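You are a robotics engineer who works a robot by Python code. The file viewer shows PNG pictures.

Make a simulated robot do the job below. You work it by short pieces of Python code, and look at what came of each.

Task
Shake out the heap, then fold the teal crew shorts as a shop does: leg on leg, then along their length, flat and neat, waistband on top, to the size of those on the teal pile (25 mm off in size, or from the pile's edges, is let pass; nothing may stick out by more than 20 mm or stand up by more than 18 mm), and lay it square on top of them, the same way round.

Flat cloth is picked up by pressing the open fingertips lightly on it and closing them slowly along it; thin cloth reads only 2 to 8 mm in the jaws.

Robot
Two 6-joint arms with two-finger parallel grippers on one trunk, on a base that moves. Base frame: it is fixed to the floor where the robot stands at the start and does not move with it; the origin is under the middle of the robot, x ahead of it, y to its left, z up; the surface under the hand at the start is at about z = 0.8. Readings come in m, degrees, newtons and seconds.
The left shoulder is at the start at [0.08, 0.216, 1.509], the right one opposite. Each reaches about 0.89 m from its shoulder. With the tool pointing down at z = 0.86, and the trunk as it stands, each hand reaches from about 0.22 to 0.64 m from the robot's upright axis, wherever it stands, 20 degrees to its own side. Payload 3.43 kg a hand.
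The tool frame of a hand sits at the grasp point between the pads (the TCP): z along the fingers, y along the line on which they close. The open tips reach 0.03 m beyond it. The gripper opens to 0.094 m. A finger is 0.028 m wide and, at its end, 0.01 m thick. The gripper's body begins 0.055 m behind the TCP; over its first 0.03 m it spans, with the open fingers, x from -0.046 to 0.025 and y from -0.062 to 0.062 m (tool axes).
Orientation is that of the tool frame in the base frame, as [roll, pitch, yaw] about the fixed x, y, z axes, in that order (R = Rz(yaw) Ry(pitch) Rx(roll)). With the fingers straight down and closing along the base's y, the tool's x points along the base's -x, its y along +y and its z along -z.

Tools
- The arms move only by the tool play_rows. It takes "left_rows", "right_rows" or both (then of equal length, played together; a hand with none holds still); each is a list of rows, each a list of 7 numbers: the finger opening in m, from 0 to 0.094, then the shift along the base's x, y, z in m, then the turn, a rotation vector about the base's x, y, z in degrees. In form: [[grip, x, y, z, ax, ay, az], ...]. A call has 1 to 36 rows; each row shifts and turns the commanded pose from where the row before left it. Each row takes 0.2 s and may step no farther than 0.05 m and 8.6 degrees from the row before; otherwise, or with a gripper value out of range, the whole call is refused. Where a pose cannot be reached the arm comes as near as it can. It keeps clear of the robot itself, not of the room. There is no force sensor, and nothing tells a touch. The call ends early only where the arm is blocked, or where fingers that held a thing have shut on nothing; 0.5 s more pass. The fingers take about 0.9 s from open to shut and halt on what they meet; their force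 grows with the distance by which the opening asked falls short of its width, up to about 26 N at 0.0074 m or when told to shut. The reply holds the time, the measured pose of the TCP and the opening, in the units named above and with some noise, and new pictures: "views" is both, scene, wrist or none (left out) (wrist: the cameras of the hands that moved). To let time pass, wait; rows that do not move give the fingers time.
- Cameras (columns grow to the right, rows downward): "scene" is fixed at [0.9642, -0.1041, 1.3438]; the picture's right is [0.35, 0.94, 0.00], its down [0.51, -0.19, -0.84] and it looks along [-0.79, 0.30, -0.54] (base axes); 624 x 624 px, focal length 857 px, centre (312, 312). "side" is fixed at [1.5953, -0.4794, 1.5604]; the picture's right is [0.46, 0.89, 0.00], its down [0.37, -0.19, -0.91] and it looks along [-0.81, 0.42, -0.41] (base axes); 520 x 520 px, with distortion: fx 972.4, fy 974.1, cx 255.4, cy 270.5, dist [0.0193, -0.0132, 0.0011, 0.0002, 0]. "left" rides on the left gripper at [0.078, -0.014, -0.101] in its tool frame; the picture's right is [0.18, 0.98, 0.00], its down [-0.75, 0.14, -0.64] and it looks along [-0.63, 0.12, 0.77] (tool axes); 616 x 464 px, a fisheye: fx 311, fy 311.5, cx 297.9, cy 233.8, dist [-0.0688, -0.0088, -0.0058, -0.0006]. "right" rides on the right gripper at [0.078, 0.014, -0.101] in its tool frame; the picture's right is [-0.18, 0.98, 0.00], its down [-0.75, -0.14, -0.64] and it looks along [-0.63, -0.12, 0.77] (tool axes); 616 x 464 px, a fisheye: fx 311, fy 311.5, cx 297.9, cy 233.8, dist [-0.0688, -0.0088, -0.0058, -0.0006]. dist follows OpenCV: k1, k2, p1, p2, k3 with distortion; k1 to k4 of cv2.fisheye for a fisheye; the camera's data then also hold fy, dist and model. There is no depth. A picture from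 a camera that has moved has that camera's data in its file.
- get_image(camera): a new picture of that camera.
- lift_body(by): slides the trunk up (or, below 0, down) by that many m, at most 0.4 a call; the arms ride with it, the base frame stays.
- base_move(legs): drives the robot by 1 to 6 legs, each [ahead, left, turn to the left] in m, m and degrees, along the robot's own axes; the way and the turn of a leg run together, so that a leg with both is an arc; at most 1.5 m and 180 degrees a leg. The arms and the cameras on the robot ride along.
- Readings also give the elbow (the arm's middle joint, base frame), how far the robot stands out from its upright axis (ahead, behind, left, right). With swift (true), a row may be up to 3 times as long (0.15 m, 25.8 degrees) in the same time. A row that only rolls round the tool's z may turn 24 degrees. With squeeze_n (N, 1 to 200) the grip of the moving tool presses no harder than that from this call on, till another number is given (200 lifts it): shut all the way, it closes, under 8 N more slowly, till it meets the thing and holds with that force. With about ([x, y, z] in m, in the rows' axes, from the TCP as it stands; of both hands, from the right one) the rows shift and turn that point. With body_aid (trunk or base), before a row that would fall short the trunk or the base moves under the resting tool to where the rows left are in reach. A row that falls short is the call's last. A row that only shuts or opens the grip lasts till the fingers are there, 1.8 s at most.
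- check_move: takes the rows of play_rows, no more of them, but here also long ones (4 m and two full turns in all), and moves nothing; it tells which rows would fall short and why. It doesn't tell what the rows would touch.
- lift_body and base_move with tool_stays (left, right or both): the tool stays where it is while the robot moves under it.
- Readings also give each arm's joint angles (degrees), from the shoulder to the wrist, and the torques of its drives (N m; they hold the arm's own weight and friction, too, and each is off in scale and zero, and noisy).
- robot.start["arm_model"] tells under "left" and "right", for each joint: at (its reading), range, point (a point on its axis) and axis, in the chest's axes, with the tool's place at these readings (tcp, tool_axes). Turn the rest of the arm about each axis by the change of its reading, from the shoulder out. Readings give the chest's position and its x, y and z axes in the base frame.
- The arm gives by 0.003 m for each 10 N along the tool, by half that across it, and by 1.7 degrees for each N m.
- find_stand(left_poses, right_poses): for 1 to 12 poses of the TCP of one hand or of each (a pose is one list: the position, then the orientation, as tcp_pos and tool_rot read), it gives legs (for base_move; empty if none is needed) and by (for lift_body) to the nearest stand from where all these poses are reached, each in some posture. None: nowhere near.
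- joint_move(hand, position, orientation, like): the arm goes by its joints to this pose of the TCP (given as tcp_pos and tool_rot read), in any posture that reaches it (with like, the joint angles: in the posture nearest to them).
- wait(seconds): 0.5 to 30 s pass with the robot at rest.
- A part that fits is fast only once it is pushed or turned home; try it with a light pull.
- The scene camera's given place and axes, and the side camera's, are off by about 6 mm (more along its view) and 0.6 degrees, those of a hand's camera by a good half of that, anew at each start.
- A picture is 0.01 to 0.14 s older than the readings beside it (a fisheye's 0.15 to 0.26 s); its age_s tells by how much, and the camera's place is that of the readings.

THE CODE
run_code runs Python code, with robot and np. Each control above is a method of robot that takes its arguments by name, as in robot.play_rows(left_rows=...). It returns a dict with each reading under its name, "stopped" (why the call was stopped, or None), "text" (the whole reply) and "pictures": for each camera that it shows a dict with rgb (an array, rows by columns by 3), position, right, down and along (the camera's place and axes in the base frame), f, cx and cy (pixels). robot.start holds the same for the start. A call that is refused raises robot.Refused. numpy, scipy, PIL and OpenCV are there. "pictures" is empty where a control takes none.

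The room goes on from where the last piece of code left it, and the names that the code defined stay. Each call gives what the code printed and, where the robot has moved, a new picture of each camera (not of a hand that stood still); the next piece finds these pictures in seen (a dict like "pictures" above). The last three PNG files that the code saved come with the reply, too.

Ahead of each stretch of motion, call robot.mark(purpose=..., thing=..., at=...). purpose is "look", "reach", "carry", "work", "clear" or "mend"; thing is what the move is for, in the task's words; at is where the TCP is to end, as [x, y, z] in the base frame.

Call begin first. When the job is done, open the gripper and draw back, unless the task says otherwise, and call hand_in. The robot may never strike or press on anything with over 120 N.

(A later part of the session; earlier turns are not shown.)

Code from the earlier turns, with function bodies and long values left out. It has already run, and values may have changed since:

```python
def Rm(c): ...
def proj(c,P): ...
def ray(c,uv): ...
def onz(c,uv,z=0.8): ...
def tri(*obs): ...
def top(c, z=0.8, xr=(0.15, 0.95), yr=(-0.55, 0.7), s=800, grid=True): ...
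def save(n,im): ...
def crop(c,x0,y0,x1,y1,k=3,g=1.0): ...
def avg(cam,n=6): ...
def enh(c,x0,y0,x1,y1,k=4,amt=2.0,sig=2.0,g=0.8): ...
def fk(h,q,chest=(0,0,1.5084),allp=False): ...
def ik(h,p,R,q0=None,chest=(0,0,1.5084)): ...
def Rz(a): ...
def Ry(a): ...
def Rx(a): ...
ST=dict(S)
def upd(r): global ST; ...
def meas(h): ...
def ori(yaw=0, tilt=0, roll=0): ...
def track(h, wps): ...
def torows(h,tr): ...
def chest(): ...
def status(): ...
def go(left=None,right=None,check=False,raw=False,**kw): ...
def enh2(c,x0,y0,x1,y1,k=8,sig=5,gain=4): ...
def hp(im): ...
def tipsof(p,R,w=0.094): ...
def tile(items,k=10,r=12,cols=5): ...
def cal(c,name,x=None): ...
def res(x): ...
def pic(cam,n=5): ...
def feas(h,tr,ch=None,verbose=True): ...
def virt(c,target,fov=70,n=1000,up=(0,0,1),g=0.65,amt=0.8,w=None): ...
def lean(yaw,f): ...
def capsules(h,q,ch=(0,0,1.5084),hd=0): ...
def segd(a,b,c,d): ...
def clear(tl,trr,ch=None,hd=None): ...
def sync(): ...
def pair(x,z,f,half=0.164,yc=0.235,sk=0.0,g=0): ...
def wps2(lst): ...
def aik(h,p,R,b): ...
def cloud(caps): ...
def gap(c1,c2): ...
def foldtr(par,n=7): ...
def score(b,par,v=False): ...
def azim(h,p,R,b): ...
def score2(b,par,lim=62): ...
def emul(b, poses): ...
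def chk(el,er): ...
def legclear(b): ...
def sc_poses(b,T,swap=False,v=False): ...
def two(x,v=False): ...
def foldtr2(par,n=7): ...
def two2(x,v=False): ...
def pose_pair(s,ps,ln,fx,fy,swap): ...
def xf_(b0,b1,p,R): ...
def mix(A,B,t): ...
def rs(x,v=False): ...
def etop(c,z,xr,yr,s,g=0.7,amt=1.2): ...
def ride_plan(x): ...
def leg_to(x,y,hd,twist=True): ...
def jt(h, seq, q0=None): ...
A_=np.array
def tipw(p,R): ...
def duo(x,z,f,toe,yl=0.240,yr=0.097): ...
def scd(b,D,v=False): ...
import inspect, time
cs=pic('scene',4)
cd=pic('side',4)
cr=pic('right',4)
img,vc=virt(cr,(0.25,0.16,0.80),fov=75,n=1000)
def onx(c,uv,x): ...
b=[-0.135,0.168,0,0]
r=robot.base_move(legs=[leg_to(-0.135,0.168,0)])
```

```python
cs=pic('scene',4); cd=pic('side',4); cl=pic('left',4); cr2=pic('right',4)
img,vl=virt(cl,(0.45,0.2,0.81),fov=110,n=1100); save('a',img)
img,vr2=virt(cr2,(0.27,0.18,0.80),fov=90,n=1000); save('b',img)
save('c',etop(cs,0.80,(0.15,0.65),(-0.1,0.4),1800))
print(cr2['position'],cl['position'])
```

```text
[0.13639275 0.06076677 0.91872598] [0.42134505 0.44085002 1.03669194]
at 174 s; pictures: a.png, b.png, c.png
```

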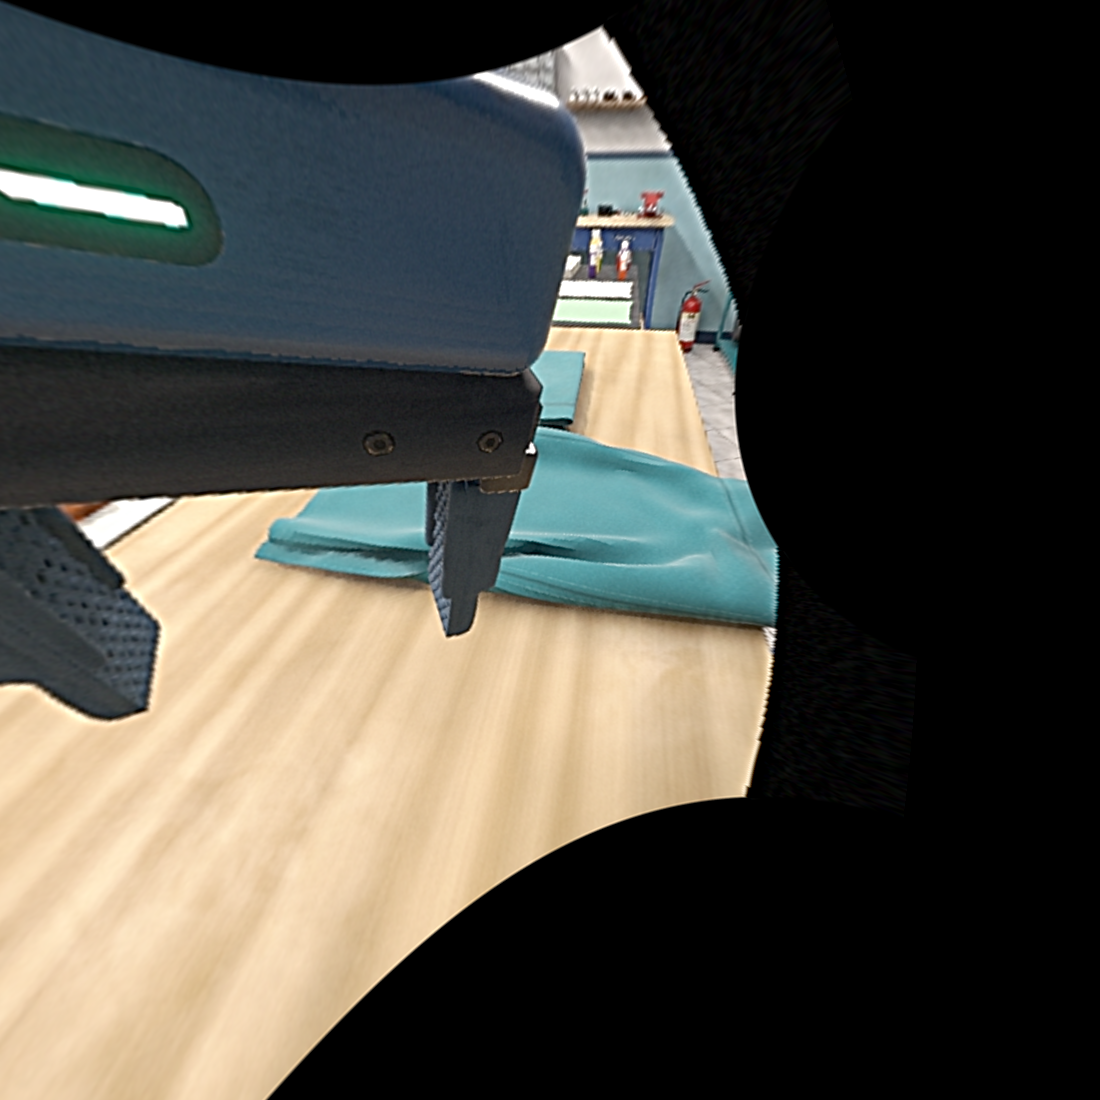

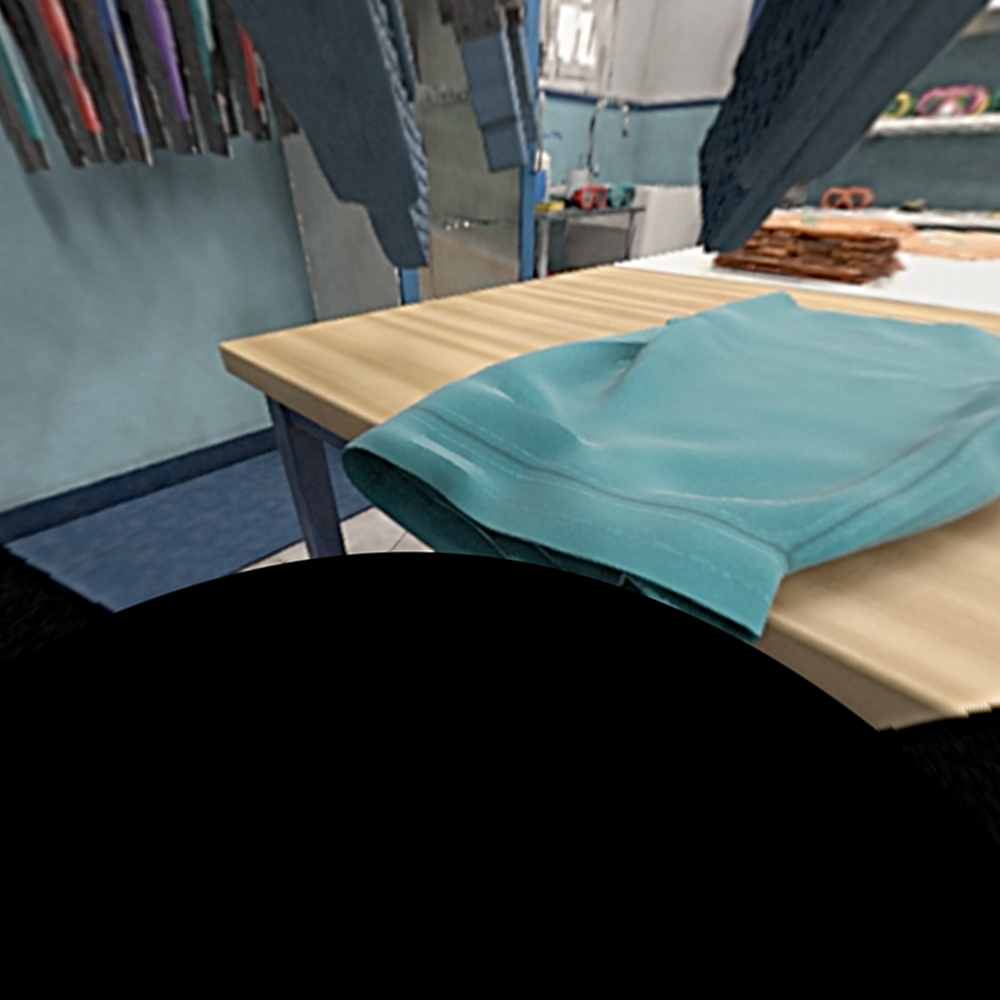

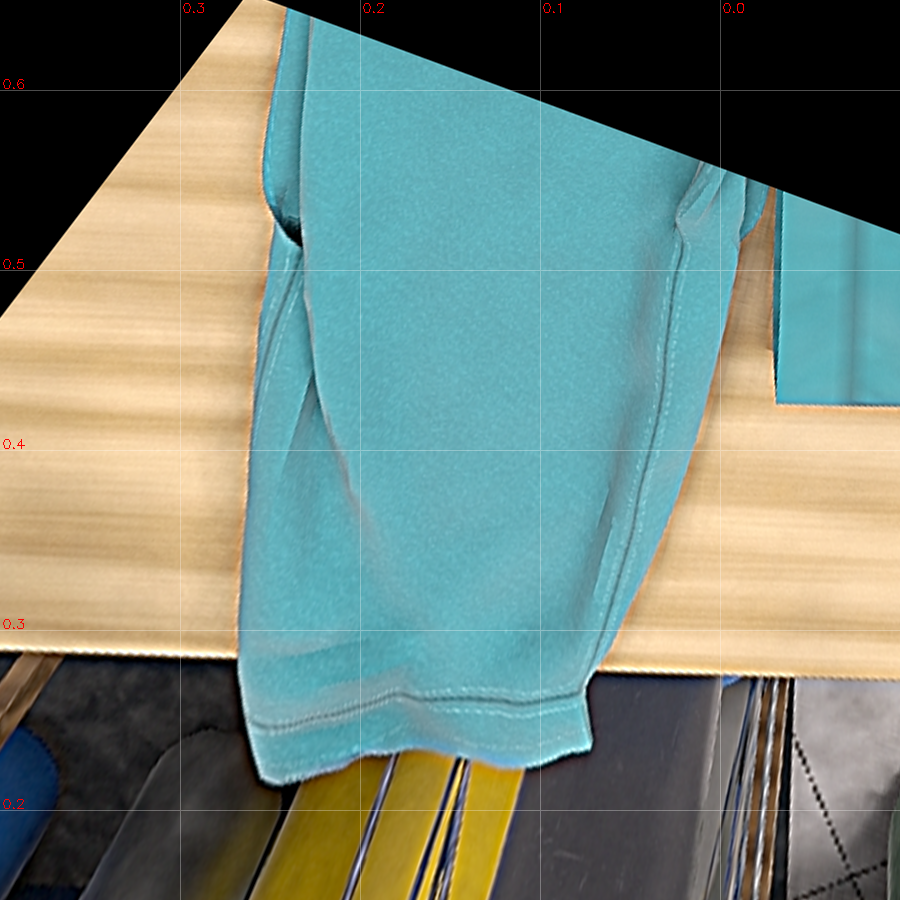

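```python
def sp(px,py): return proj(cs,np.array([0.65-py/1800,0.4-px/1800,0.80]))
print('R corner',tri((vr2,(760,635)),(cs,sp(592,748))))
print('R corner vs 1st',tri((vr2,(760,635)),(vc,(785,512))))
print('L top',tri((vr2,(352,447)),(cs,sp(272,785))))
print('L top',tri((vc,(292,431)),(cs,sp(272,785))))
print('seam/waist R',tri((vr2,(788,557)),(cs,sp(585,695))))
for uv in [(221,344),(380,420),(790,615),(960,712)]: print(np.round(onz(vr2,uv,0.80),3))
for p in [(0,652),(235,658),(605,670),(900,679)]: print(round(0.65-p[1]/1800,4),round(0.4-p[0]/1800,3))
print(tri((vr2,(221,344)),(cs,(609,317))))
```

```text
Traceback (most recent call last):
  File "code90", line 3, in <module>
    print('R corner',tri((vr2,(760,635)),(cs,sp(592,748))))
                     ~~~^^^^^^^^^^^^^^^^^^^^^^^^^^^^^^^^^^
  File "code2", line 39, in tri
    d=ray(c,uv); M=np.eye(3)-np.outer(d,d); A+=M; b+=M@c['position']
  File "code2", line 19, in ray
    u,v=uv; f=c['f']; fy=c.get('fy',f); m=c.get('model')
    ^^^
ValueError: not enough values to unpack (expected 2, got 1)
at 174 s; pictures: none, as the robot has not moved
```

```python
def sp(px,py): return np.ravel(proj(cs,np.array([0.65-py/1800,0.4-px/1800,0.80])))
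print('R corner',tri((vr2,(760,635)),(cs,sp(592,748))))
print('R corner vs 1st',tri((vr2,(760,635)),(vc,(785,512))))
print('L top',tri((vr2,(352,447)),(cs,sp(272,785))))
print('L top',tri((vc,(292,431)),(cs,sp(272,785))))
print('seam/waist R',tri((vr2,(788,557)),(cs,sp(585,695))))
for uv in [(221,344),(380,420),(790,615),(960,712)]: print(np.round(onz(vr2,uv,0.80),3))
for p in [(0,652),(235,658),(605,670),(900,679)]: print(round(0.65-p[1]/1800,4),round(0.4-p[0]/1800,3))
print(tri((vr2,(221,344)),(cs,(609,317))))
```

```text
R corner (array([0.25206138, 0.06844033, 0.81333671]), [0.0015008174472150456, 0.0015008174472150343])
R corner vs 1st (array([0.24512624, 0.06977875, 0.8203516 ]), [0.000498305457373333, 0.0004983054573733266])
L top (array([0.23816251, 0.23759676, 0.81779281]), [0.0001663530334219514, 0.00016635303342183764])
L top (array([0.23807618, 0.23743475, 0.81738817]), [0.00021440931480746134, 0.00021440931480740965])
seam/waist R (array([0.28562463, 0.07164702, 0.81729629]), [0.0021565790520141977, 0.0021565790520141665])
[0.29  0.502 0.8  ]
[0.286 0.285 0.8  ]
[0.282 0.067 0.8  ]
[0.275 0.023 0.8  ]
0.2878 0.4
0.2844 0.269
0.2778 0.064
0.2728 -0.1
(array([0.29505249, 0.51637849, 0.79659895]), [0.0006262483847002434, 0.0006262483847001302])
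at 174 s; pictures: none, as the robot has not moved
```

```python
r=robot.lift_body(by=0.2,tool_stays='both'); upd(r); print(r['stopped']); sync(); status()
def D2(xl,xr,zl,zr,f,toe,yl=0.238,yr=0.096):
    pl,Rl,_,_=duo(xl,zl,f,toe,yl,yr); _,_,pr,Rr=duo(xr,zr,f,toe,yl,yr); return pl,Rl,pr,Rr
print(duo(0.2,0.8,67,12))
```

```text
None
left pos [0.4985 0.3762 0.9588] rot [167.8, 11.9, 120.2] grip 0.0794 err mm [0. 0. 0.] q [2.3, 24.3, 0.0, 65.1, 5.1, -73.3, -61.6]
right pos [0.2415 0.1324 0.9271] rot [-175.6, 55.1, -134.4] grip 0.0707 err mm [0. 0. 0.] q [-26.1, -23.0, 0.0, 98.6, 28.7, -24.4, -37.9]
t 177.7 chest [-0.1403, 0.1521, 1.5069] base [-0.1335, 0.1608, 0.1]
((array([0.2 , 0.24, 0.8 ]), array([[ 1.91383720e-01,  3.90731128e-01,  9.00389614e-01],
       [ 9.78147601e-01,  2.17192398e-16, -2.07911691e-01],
       [-8.12375696e-02,  9.20504853e-01, -3.82192716e-01]])), (array([0.2  , 0.097, 0.8  ]), array([[ 1.91383720e-01, -3.90731128e-01,  9.00389614e-01],
       [-9.78147601e-01,  2.17192398e-16,  2.07911691e-01],
       [-8.12375696e-02, -9.20504853e-01, -3.82192716e-01]])))
at 178 s; pictures: scene, side
```

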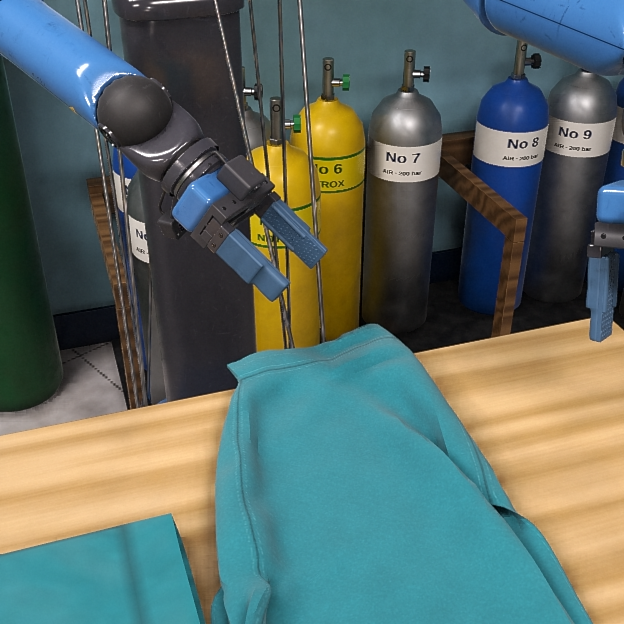

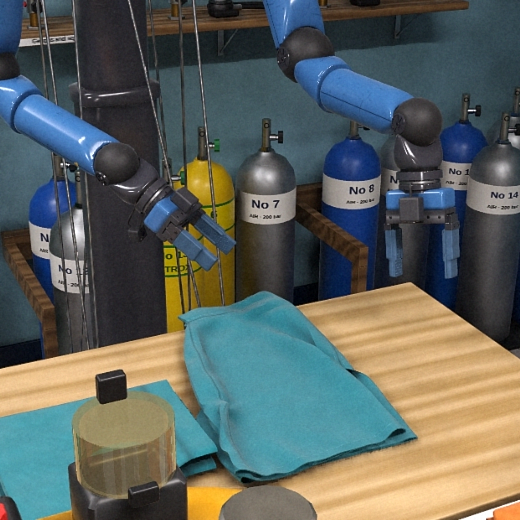

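```python
def DL(x,y,z,f,toe): return A_([x,y,z]),duo(x,z,f,toe)[0][1]
def DR(x,y,z,f,toe): return A_([x,y,z]),duo(x,z,f,toe)[1][1]
L=[(7,*DL(0.29,0.29,0.94,42,16),0.094),(3,*DL(0.215,0.25,0.895,60,14),0.094),(3,*DL(0.21,0.245,0.815,67,13),0.094)]
R=[(7,*DR(0.225,0.095,0.92,58,17),0.094),(3,*DR(0.22,0.092,0.89,63,15),0.094),(3,*DR(0.218,0.09,0.815,67,13),0.094)]
tl=track('left',L); tr=track('right',R)
print(feas('left',tl),feas('right',tr)); print(clear(tl,tr))
print(go(left=L,right=R,check=True))
```

```text
left worst 0.0 min [ -41.  -29.    0.   61. -129.  -73.  -99.] max [  2.  16.   0. 105.  18. -15.  60.] maxstep [11.  7.  0. 14. 61. 14. 64.]
right worst 0.0 min [ -49.  -27.    0.   58. -118.  -37.  -38.] max [-28. -14.   0. 100.  20. -19.  54.] maxstep [ 2.  5.  0. 13. 15.  5. 12.]
3.131393562696584e-11 6.695142727851048e-12
[0.23 0.21 0.19 0.18 0.17 0.16 0.15 0.13 0.11 0.1  0.1  0.1  0.1 ]
left rows 13 max step 0.037 turn 6.5
right rows 13 max step 0.031 turn 9.7
every row is in reach
None
at 178 s; pictures: scene, side
```

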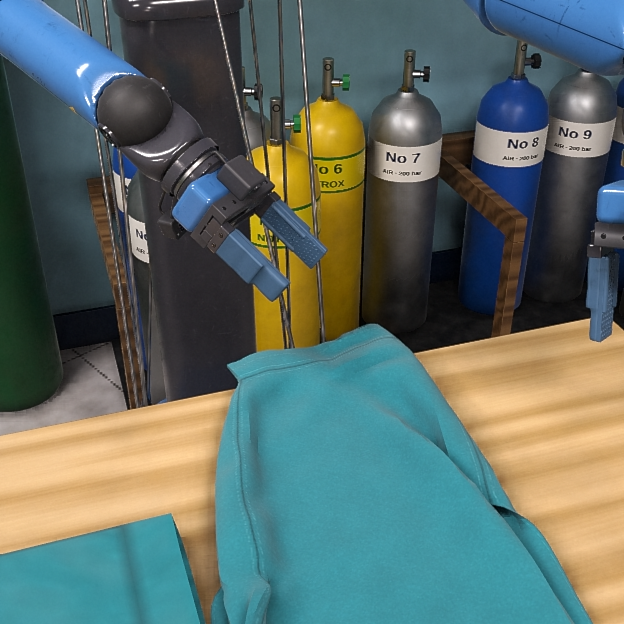

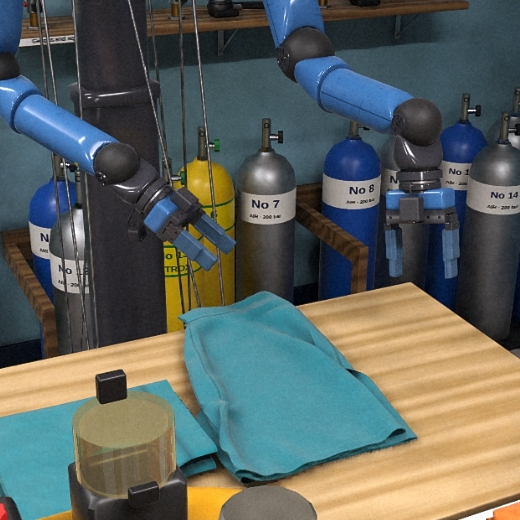

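```python
def jtr(h,tr,q0=None):
    q=np.array(ST[h+'_joint angles'],float) if q0 is None else q0
    out=[]
    import io,contextlib
    for i in range(1,len(tr)+1):
        pass
    return out
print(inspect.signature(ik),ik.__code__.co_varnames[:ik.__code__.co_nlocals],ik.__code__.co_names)
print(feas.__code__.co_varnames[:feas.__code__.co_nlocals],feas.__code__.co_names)
print(tl[0])
print(robot.start['arm_model']['left'].keys() if hasattr(robot.start['arm_model']['left'],'keys') else robot.start['arm_model']['left'])
print(robot.start['arm_model']['left'])
```

```text
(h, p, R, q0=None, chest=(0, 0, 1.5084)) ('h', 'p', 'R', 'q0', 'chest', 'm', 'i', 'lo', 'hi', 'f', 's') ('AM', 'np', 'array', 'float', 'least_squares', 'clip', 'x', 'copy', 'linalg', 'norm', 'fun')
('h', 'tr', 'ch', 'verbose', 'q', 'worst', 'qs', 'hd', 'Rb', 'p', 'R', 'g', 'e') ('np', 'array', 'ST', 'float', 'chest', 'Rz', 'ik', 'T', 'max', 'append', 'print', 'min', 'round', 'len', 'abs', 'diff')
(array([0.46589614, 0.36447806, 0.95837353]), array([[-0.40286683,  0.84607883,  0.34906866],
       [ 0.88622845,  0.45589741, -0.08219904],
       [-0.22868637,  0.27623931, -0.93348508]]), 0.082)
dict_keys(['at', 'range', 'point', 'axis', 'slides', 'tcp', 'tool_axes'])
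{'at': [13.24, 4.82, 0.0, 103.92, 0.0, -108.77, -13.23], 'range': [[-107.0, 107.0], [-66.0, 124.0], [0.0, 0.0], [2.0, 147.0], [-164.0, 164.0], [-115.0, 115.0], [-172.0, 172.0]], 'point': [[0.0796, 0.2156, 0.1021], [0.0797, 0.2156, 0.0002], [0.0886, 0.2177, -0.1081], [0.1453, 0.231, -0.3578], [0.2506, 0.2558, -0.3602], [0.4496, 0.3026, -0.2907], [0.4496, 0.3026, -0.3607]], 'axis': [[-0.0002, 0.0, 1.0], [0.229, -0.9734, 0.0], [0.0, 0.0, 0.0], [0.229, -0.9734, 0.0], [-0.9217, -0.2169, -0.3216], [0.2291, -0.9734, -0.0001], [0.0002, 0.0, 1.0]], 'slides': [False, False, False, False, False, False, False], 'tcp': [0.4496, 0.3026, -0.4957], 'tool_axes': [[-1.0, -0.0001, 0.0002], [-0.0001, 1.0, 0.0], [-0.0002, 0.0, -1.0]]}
at 178 s; pictures: none, as the robot has not moved
```

```python
def qs(h,tr,q0=None,show=True,dz=0):
    q=np.array(ST[h+'_joint angles'],float) if q0 is None else q0
    ch=np.array(chest())+[0,0,dz]; Rb=Rz(float(ST['robot x, y, heading'][2]))
    out=[]
    for p,R,g in tr:
        q,e=ik(h,Rb.T@(p-ch),Rb.T@R,q,(0,0,0)); out.append(q.copy())
        if show: print(np.round(p,3),np.round(q).astype(int),round(e,2))
    return np.array(out)
L=[(7,*DL(0.28,0.245,0.94,38,10),0.094),(4,*DL(0.213,0.24,0.895,55,10),0.094),(5,*DL(0.21,0.243,0.815,66,10),0.094)]
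R=[(8,*DR(0.225,0.095,0.92,55,13),0.094),(3,*DR(0.22,0.092,0.89,59,12),0.094),(5,*DR(0.218,0.09,0.815,66,11),0.094)]
tl=track('left',L); tr=track('right',R)
a=qs('left',tl); b_=qs('right',tr); print(clear(tl,tr))
print(go(left=L,right=R,check=True))
```

```text
[0.459 0.347 0.958] [ -1  15   0  78   4 -74 -63] 0.0
[0.423 0.321 0.957] [ -5   8   0  87   3 -72 -64] 0.0
[0.388 0.297 0.955] [ -8   1   0  94   1 -69 -65] 0.0
[0.357 0.277 0.952] [-12  -5   0  99   0 -65 -66] 0.0
[0.328 0.261 0.948] [-16 -10   0 102  -2 -60 -66] 0.0
[0.303 0.25  0.944] [-20 -15   0 105  -4 -54 -67] 0.0
[0.28  0.245 0.94 ] [-22 -19   0 106  -5 -48 -70] 0.0
[0.258 0.243 0.933] [-26 -23   0 106 -12 -41 -62] 0.0
[0.236 0.241 0.922] [-31 -26   0 104 -23 -34 -49] 0.0
[0.22  0.24  0.909] [-36 -28   0 100 -40 -29 -31] 0.0
[0.213 0.24  0.895] [-40 -28   0  95 -59 -27 -10] 0.0
[0.212 0.24  0.881] [-42 -27   0  90 -71 -27   2] 0.0
[0.211 0.24  0.866] [-43 -25   0  84 -83 -27  15] 0.0
[0.21  0.241 0.85 ] [-44 -23   0  78 -95 -29  28] 0.0
[0.21  0.242 0.833] [ -45  -20    0   71 -106  -32   40] 0.0
[0.21  0.243 0.815] [ -46  -17    0   62 -116  -36   51] 0.0
[0.239 0.125 0.927] [-28 -23   0 100  20 -24 -37] 0.0
[0.237 0.119 0.927] [-29 -24   0 101  11 -24 -35] 0.0
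[0.235 0.113 0.926] [-31 -25   0 101   1 -24 -33] 0.0
[0.233 0.108 0.925] [-33 -25   0 101  -9 -24 -31] 0.0
[0.231 0.103 0.924] [-35 -26   0 101 -20 -25 -28] 0.0
[0.229 0.1   0.923] [-37 -26   0 101 -31 -26 -24] 0.0
[0.227 0.097 0.922] [-40 -26   0 100 -41 -27 -21] 0.0
[0.225 0.095 0.92 ] [-43 -26   0  99 -50 -29 -19] 0.0
[0.223 0.094 0.914] [-44 -26   0  97 -57 -29 -12] 0.0
[0.221 0.093 0.903] [-45 -25   0  93 -64 -29  -4] 0.0
[0.22  0.092 0.89 ] [-46 -24   0  89 -72 -29   5] 0.0
[0.219 0.091 0.878] [-47 -23   0  85 -80 -29  13] 0.0
[0.219 0.091 0.864] [-48 -22   0  80 -89 -30  22] 0.0
[0.218 0.09  0.849] [-49 -20   0  74 -96 -32  31] 0.0
[0.218 0.09  0.833] [ -50  -17    0   67 -104  -34   40] 0.0
[0.218 0.09  0.815] [ -50  -14    0   59 -111  -38   49] 0.0
[0.21 0.17 0.15 0.13 0.11 0.11 0.1  0.1  0.09 0.09 0.09 0.09 0.09 0.09
 0.09 0.09]
left rows 16 max step 0.049 turn 5.9
right rows 16 max step 0.018 turn 8.3
every row is in reach
None
at 178 s; pictures: scene, side
```

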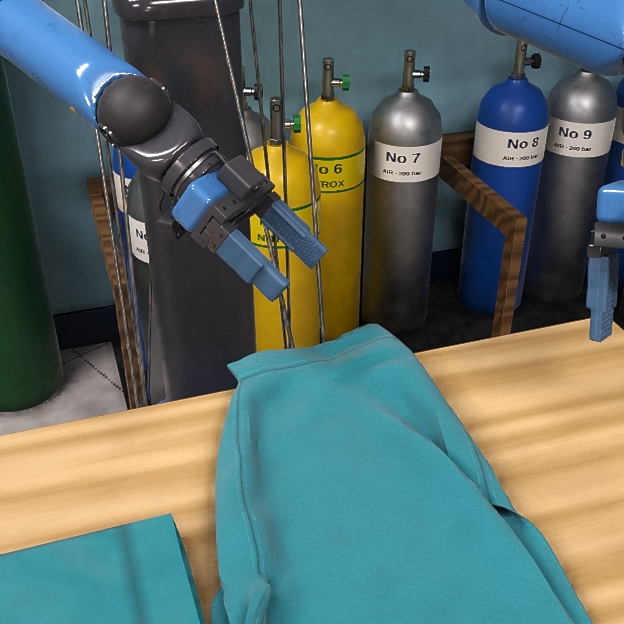

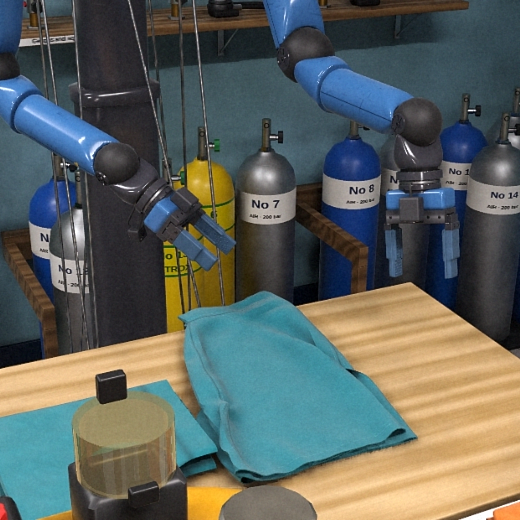

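```python
for hi in [(0.175,1.075,50),(0.18,1.085,50),(0.19,1.10,52),(0.19,1.10,45)]:
  for end in [(0.475,0.865,0),(0.475,0.865,8),(0.46,0.88,10)]:
    L2=L+[(1,*DL(0.24,0.238,0.815,66,10),0.0),(2,*DL(0.205,0.238,0.95,58,10),0.0),(2,*DL(hi[0],0.238,hi[1],hi[2],10),0.0),(2,*DL(0.35,0.23,1.02,28,10),0.0),(2,*DL(end[0],0.225,end[1],end[2],10),0.0)]
    R2=R+[(1,*DR(0.248,0.096,0.815,66,11),0.0),(2,*DR(0.21,0.096,0.95,58,11),0.0),(2,*DR(hi[0],0.096,hi[1],hi[2],11),0.0),(2,*DR(0.35,0.088,1.02,28,11),0.0),(2,*DR(end[0],0.083,end[1],end[2],11),0.0)]
    print(hi,end,chk(track('left',L2),track('right',R2))[:400])
```

```text
(0.175, 1.075, 50) (0.475, 0.865, 0) left hand would fall short: row 25 (row 25: the arm is stretched; short by 0.014 m and 2.0 degrees; the last pose is in reach with the trunk moved by -0.15 m; with body_aid the robot looks for a place from which the rows are in reach)
right hand would fall short: row 25 (row 25: the arm is stretched; short by 0.011 m and 1.0 degrees; the last pose is in reach with the trunk moved by -0.15 m; with 
(0.175, 1.075, 50) (0.475, 0.865, 8) every row is in reach
(0.175, 1.075, 50) (0.46, 0.88, 10) every row is in reach
(0.18, 1.085, 50) (0.475, 0.865, 0) left hand would fall short: row 25 (row 25: the arm is stretched; short by 0.015 m and 2.0 degrees; the last pose is in reach with the trunk moved by -0.15 m; with body_aid the robot looks for a place from which the rows are in reach)
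right hand would fall short: row 25 (row 25: the arm is stretched; short by 0.011 m and 1.0 degrees; the last pose is in reach with the trunk moved by -0.15 m; with 
(0.18, 1.085, 50) (0.475, 0.865, 8) every row is in reach
(0.18, 1.085, 50) (0.46, 0.88, 10) every row is in reach
(0.19, 1.1, 52) (0.475, 0.865, 0) left hand would fall short: row 25 (row 25: the arm is stretched; short by 0.015 m and 2.0 degrees; the last pose is in reach with the trunk moved by -0.15 m; with body_aid the robot looks for a place from which the rows are in reach)
right hand would fall short: row 25 (row 25: the arm is stretched; short by 0.011 m and 1.0 degrees; the last pose is in reach with the trunk moved by -0.15 m; with 
(0.19, 1.1, 52) (0.475, 0.865, 8) every row is in reach
(0.19, 1.1, 52) (0.46, 0.88, 10) every row is in reach
(0.19, 1.1, 45) (0.475, 0.865, 0) left hand would fall short: row 25 (row 25: the arm is stretched; short by 0.015 m and 2.0 degrees; the last pose is in reach with the trunk moved by -0.15 m; with body_aid the robot looks for a place from which the rows are in reach)
right hand would fall short: row 25 (row 25: the arm is stretched; short by 0.011 m and 1.0 degrees; the last pose is in reach with the trunk moved by -0.15 m; with 
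(0.19, 1.1, 45) (0.475, 0.865, 8) every row is in reach
(0.19, 1.1, 45) (0.46, 0.88, 10) every row is in reach
at 178 s; pictures: scene, side
```

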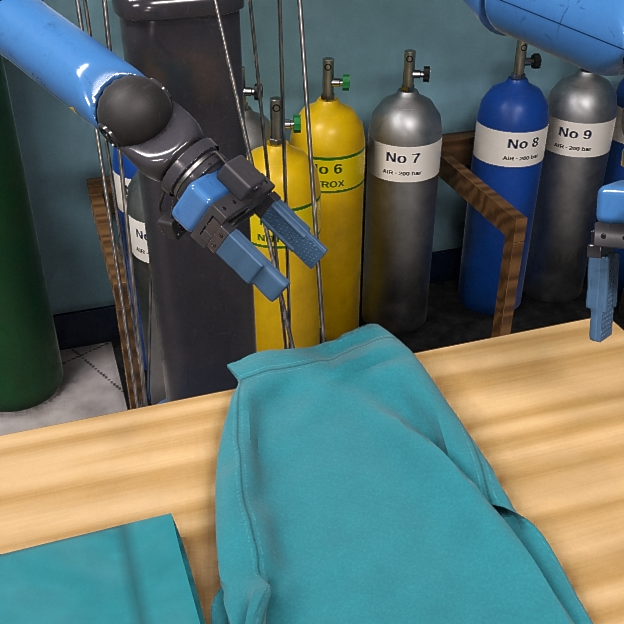

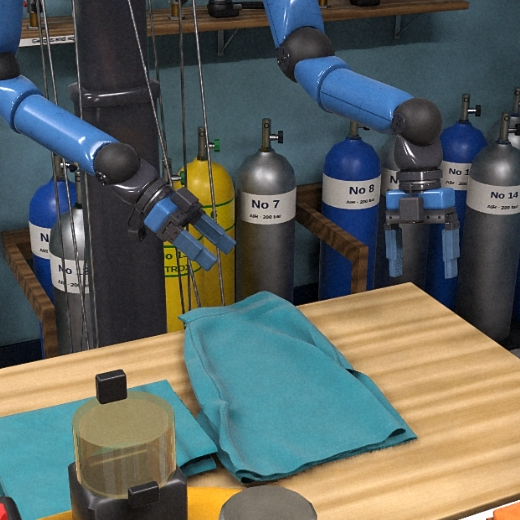

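```python
robot.mark(purpose='reach',thing='waistband of the teal crew shorts',at=[0.24,0.238,0.815])
go(left=L,right=R)
cl=pic('left',4); cr=pic('right',4); cs=pic('scene',4)
img,vl=virt(cl,(0.25,0.19,0.805),fov=85,n=1000); save('a',img)
img,vr=virt(cr,(0.25,0.14,0.805),fov=85,n=1000); save('b',img)
```

```text
left pos [0.2098 0.2437 0.8156] rot [114.1, 3.9, 80.9] grip 0.0923 err mm [-0.2  0.7  0.6] q [-47.8, -17.1, 0.0, 61.7, -113.2, -36.4, 49.7]
right pos [0.2176 0.0911 0.8164] rot [-113.7, 4.6, -79.9] grip 0.0939 err mm [-0.4  1.1  1.4] q [-50.4, -14.7, 0.0, 60.4, -110.4, -37.3, 47.6]
t 182.2 chest [-0.1407, 0.1521, 1.5069] base [-0.1335, 0.1609, 0.1]
at 182 s; pictures: scene, right, left, side, a.png, b.png
```

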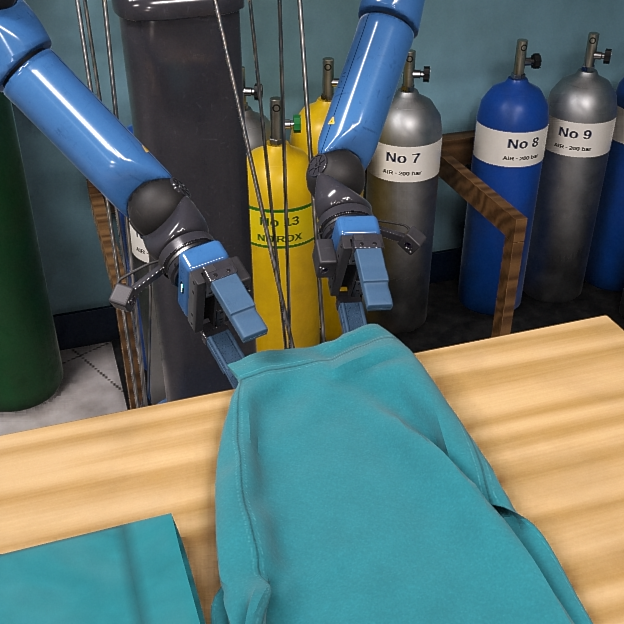

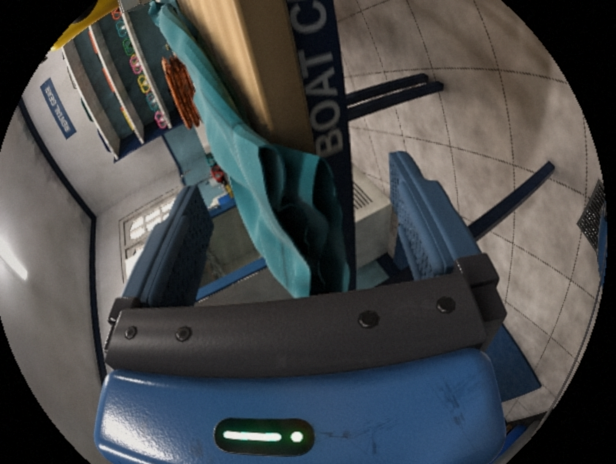

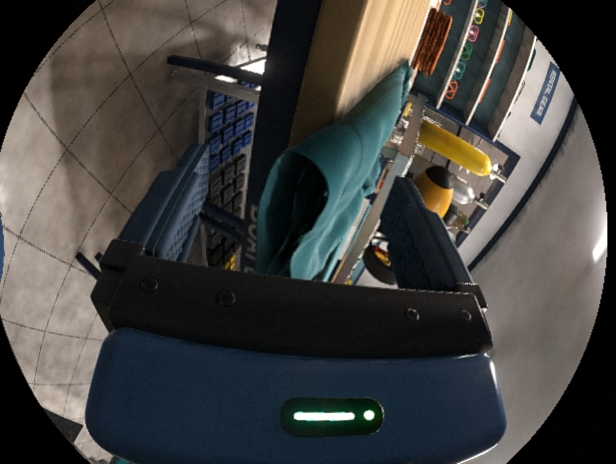

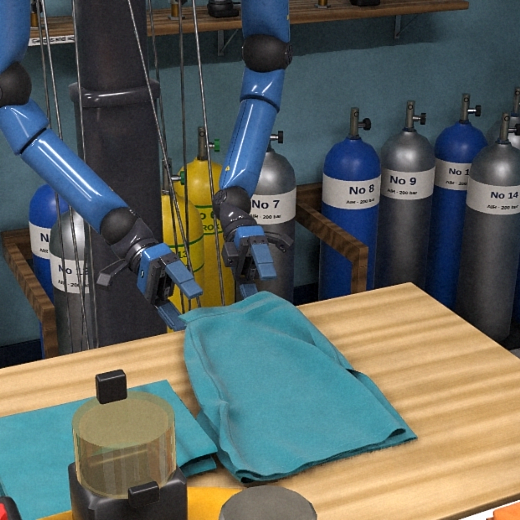

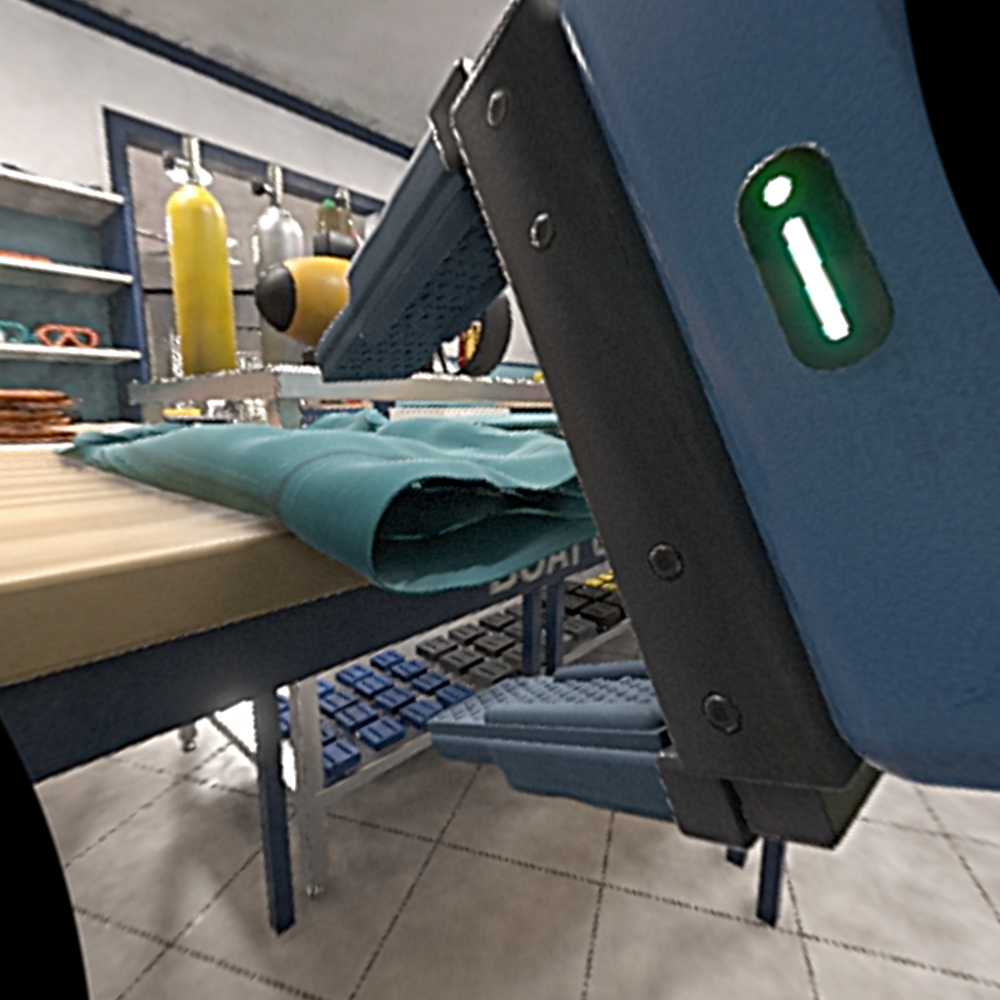

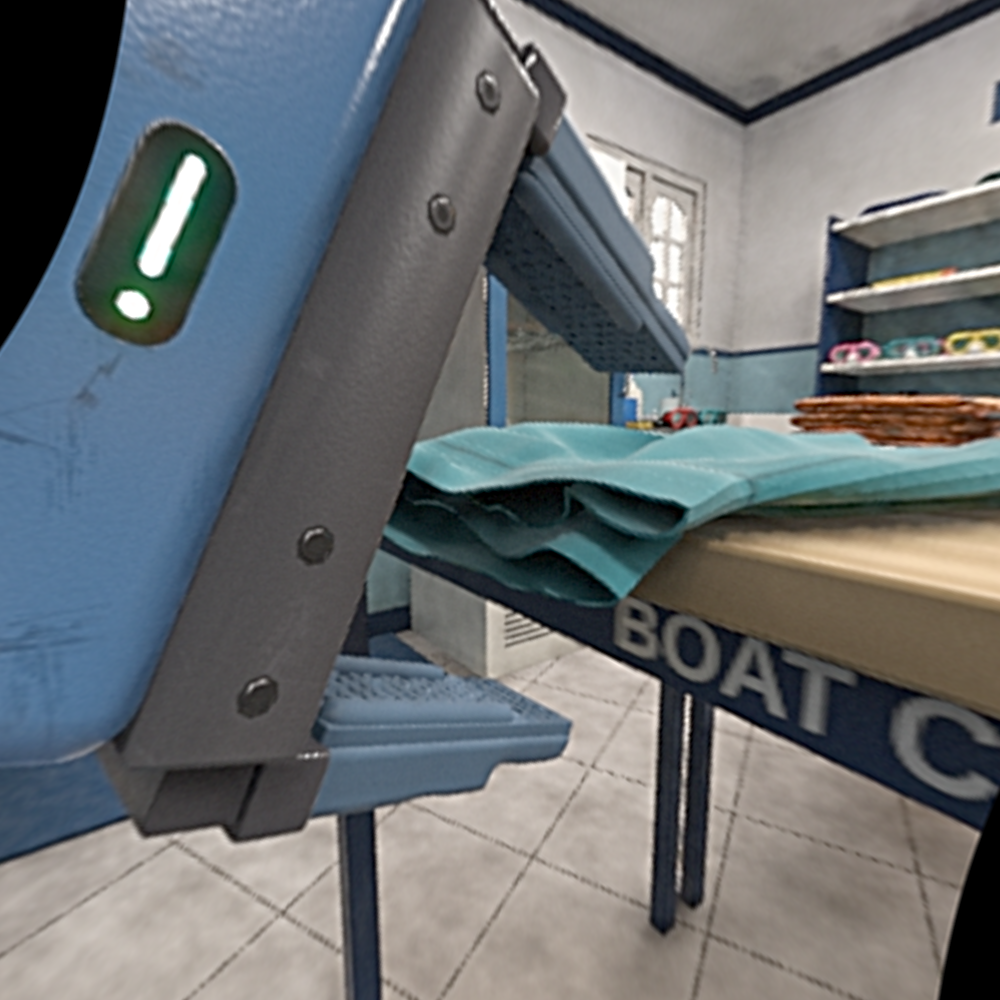

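```python
print('lower corner',tri((vr,(615,602)),(vc,(720,591))))
print('upper corner',tri((vr,(686,512)),(vc,(785,515))),tri((vr,(686,512)),(cs,sp(592,748))))
print('kink',tri((vr,(568,487)),(vc,(655,500))),tri((vr,(568,487)),(vr2,(625,576))))
print('loop',tri((vl,(374,545)),(vc,(272,455))),tri((vl,(415,480)),(vc,(292,431))))
save('a',virt(cl,(0.245,0.22,0.80),fov=36,n=900,g=0.45,amt=1.0)[0]); save('b',virt(cr,(0.25,0.11,0.80),fov=42,n=900,g=0.45,amt=1.0)[0])
for uv in [(0,588),(270,535)]: print(onz(vl,uv,0.8))
for uv in [(690,540),(1000,605)]: print(onz(vr,uv,0.8))
```

```text
lower corner (array([0.24486988, 0.08289131, 0.78642509]), [0.0015390165635560307, 0.0015390165635561421])
upper corner (array([0.25595511, 0.07008612, 0.81129453]), [0.00208604138085664, 0.0020860413808567206]) (array([0.24930476, 0.06744254, 0.81088309]), [0.00024456707100829213, 0.00024456707100828406])
kink (array([0.24984561, 0.10708014, 0.81285109]), [0.00012300619467691236, 0.00012300619467693006]) (array([0.25121111, 0.10952943, 0.81207287]), [0.000773631315298006, 0.0007736313152979227])
loop (array([0.24092534, 0.25208145, 0.80267023]), [0.0003124543896666308, 0.0003124543896667682]) (array([0.23928574, 0.23828173, 0.81745644]), [0.0008287750035641495, 0.0008287750035642414])
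[0.27976067 0.32019229 0.8       ]
[0.28190864 0.25920871 0.8       ]
[0.26603217 0.07642717 0.8       ]
[0.26295662 0.01243028 0.8       ]
at 182 s; pictures: a.png, b.png
```

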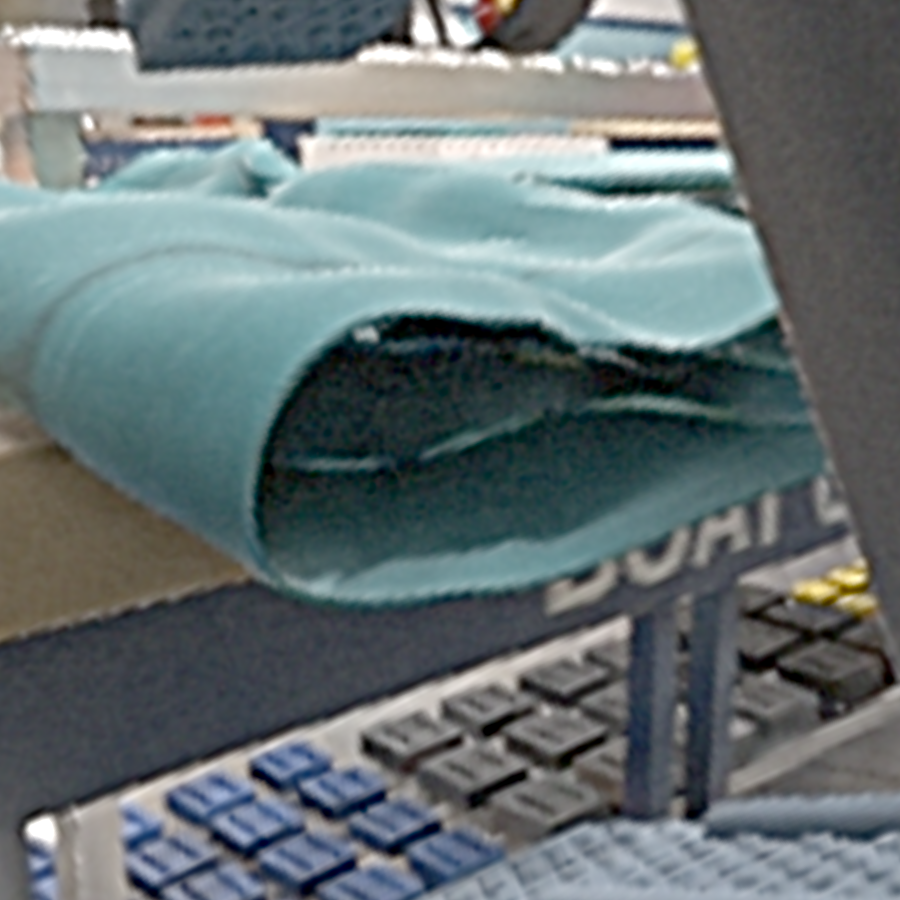

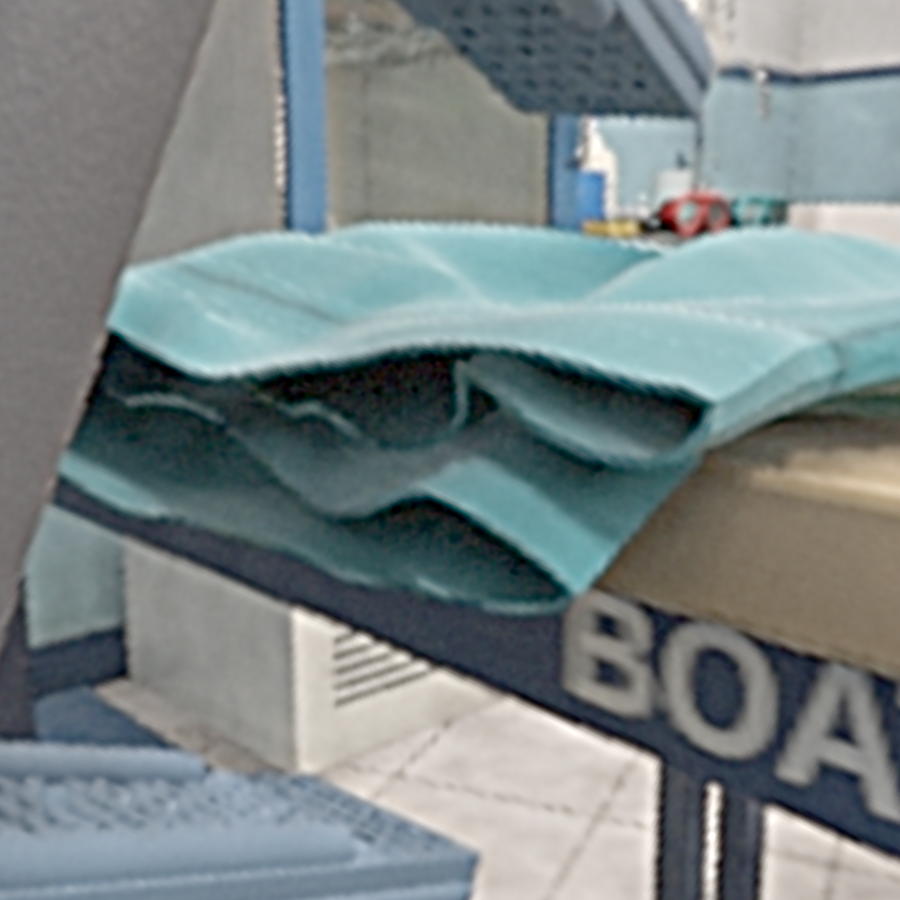

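```python
sync()
L=[(3,*DL(0.253,0.243,0.806,66,10),0.094),(7,*DL(0.250,0.243,0.819,66,10),0.0),(3,None,None,0.0)]
R=[(3,*DR(0.2505,0.089,0.805,66,11),0.094),(7,*DR(0.2475,0.089,0.819,66,11),0.0),(3,None,None,0.0)]
go(left=L,right=R,squeeze_n=200)
cl=pic('left',4); cr=pic('right',4); cs=pic('scene',4)
save('a',virt(cl,(0.26,0.23,0.81),fov=45,n=900,g=0.55,amt=1.0)[0]); save('b',virt(cr,(0.26,0.10,0.81),fov=45,n=900,g=0.55,amt=1.0)[0])
```

```text
left pos [0.2498 0.2427 0.8198] rot [113.6, 4.1, 80.6] grip 0.0072 err mm [-0.2 -0.3  0.8] q [-36.9, -13.7, 0.0, 60.0, -125.4, -29.0, 54.9]
right pos [0.2479 0.0887 0.8191] rot [-113.6, 4.5, -80.1] grip 0.0091 err mm [ 0.4 -0.3  0.1] q [-41.9, -12.5, 0.0, 59.3, -118.4, -31.5, 50.1]
t 191.0 chest [-0.1403, 0.1521, 1.5069] base [-0.1335, 0.1609, 0.1]
at 191 s; pictures: scene, right, left, side, a.png, b.png
```

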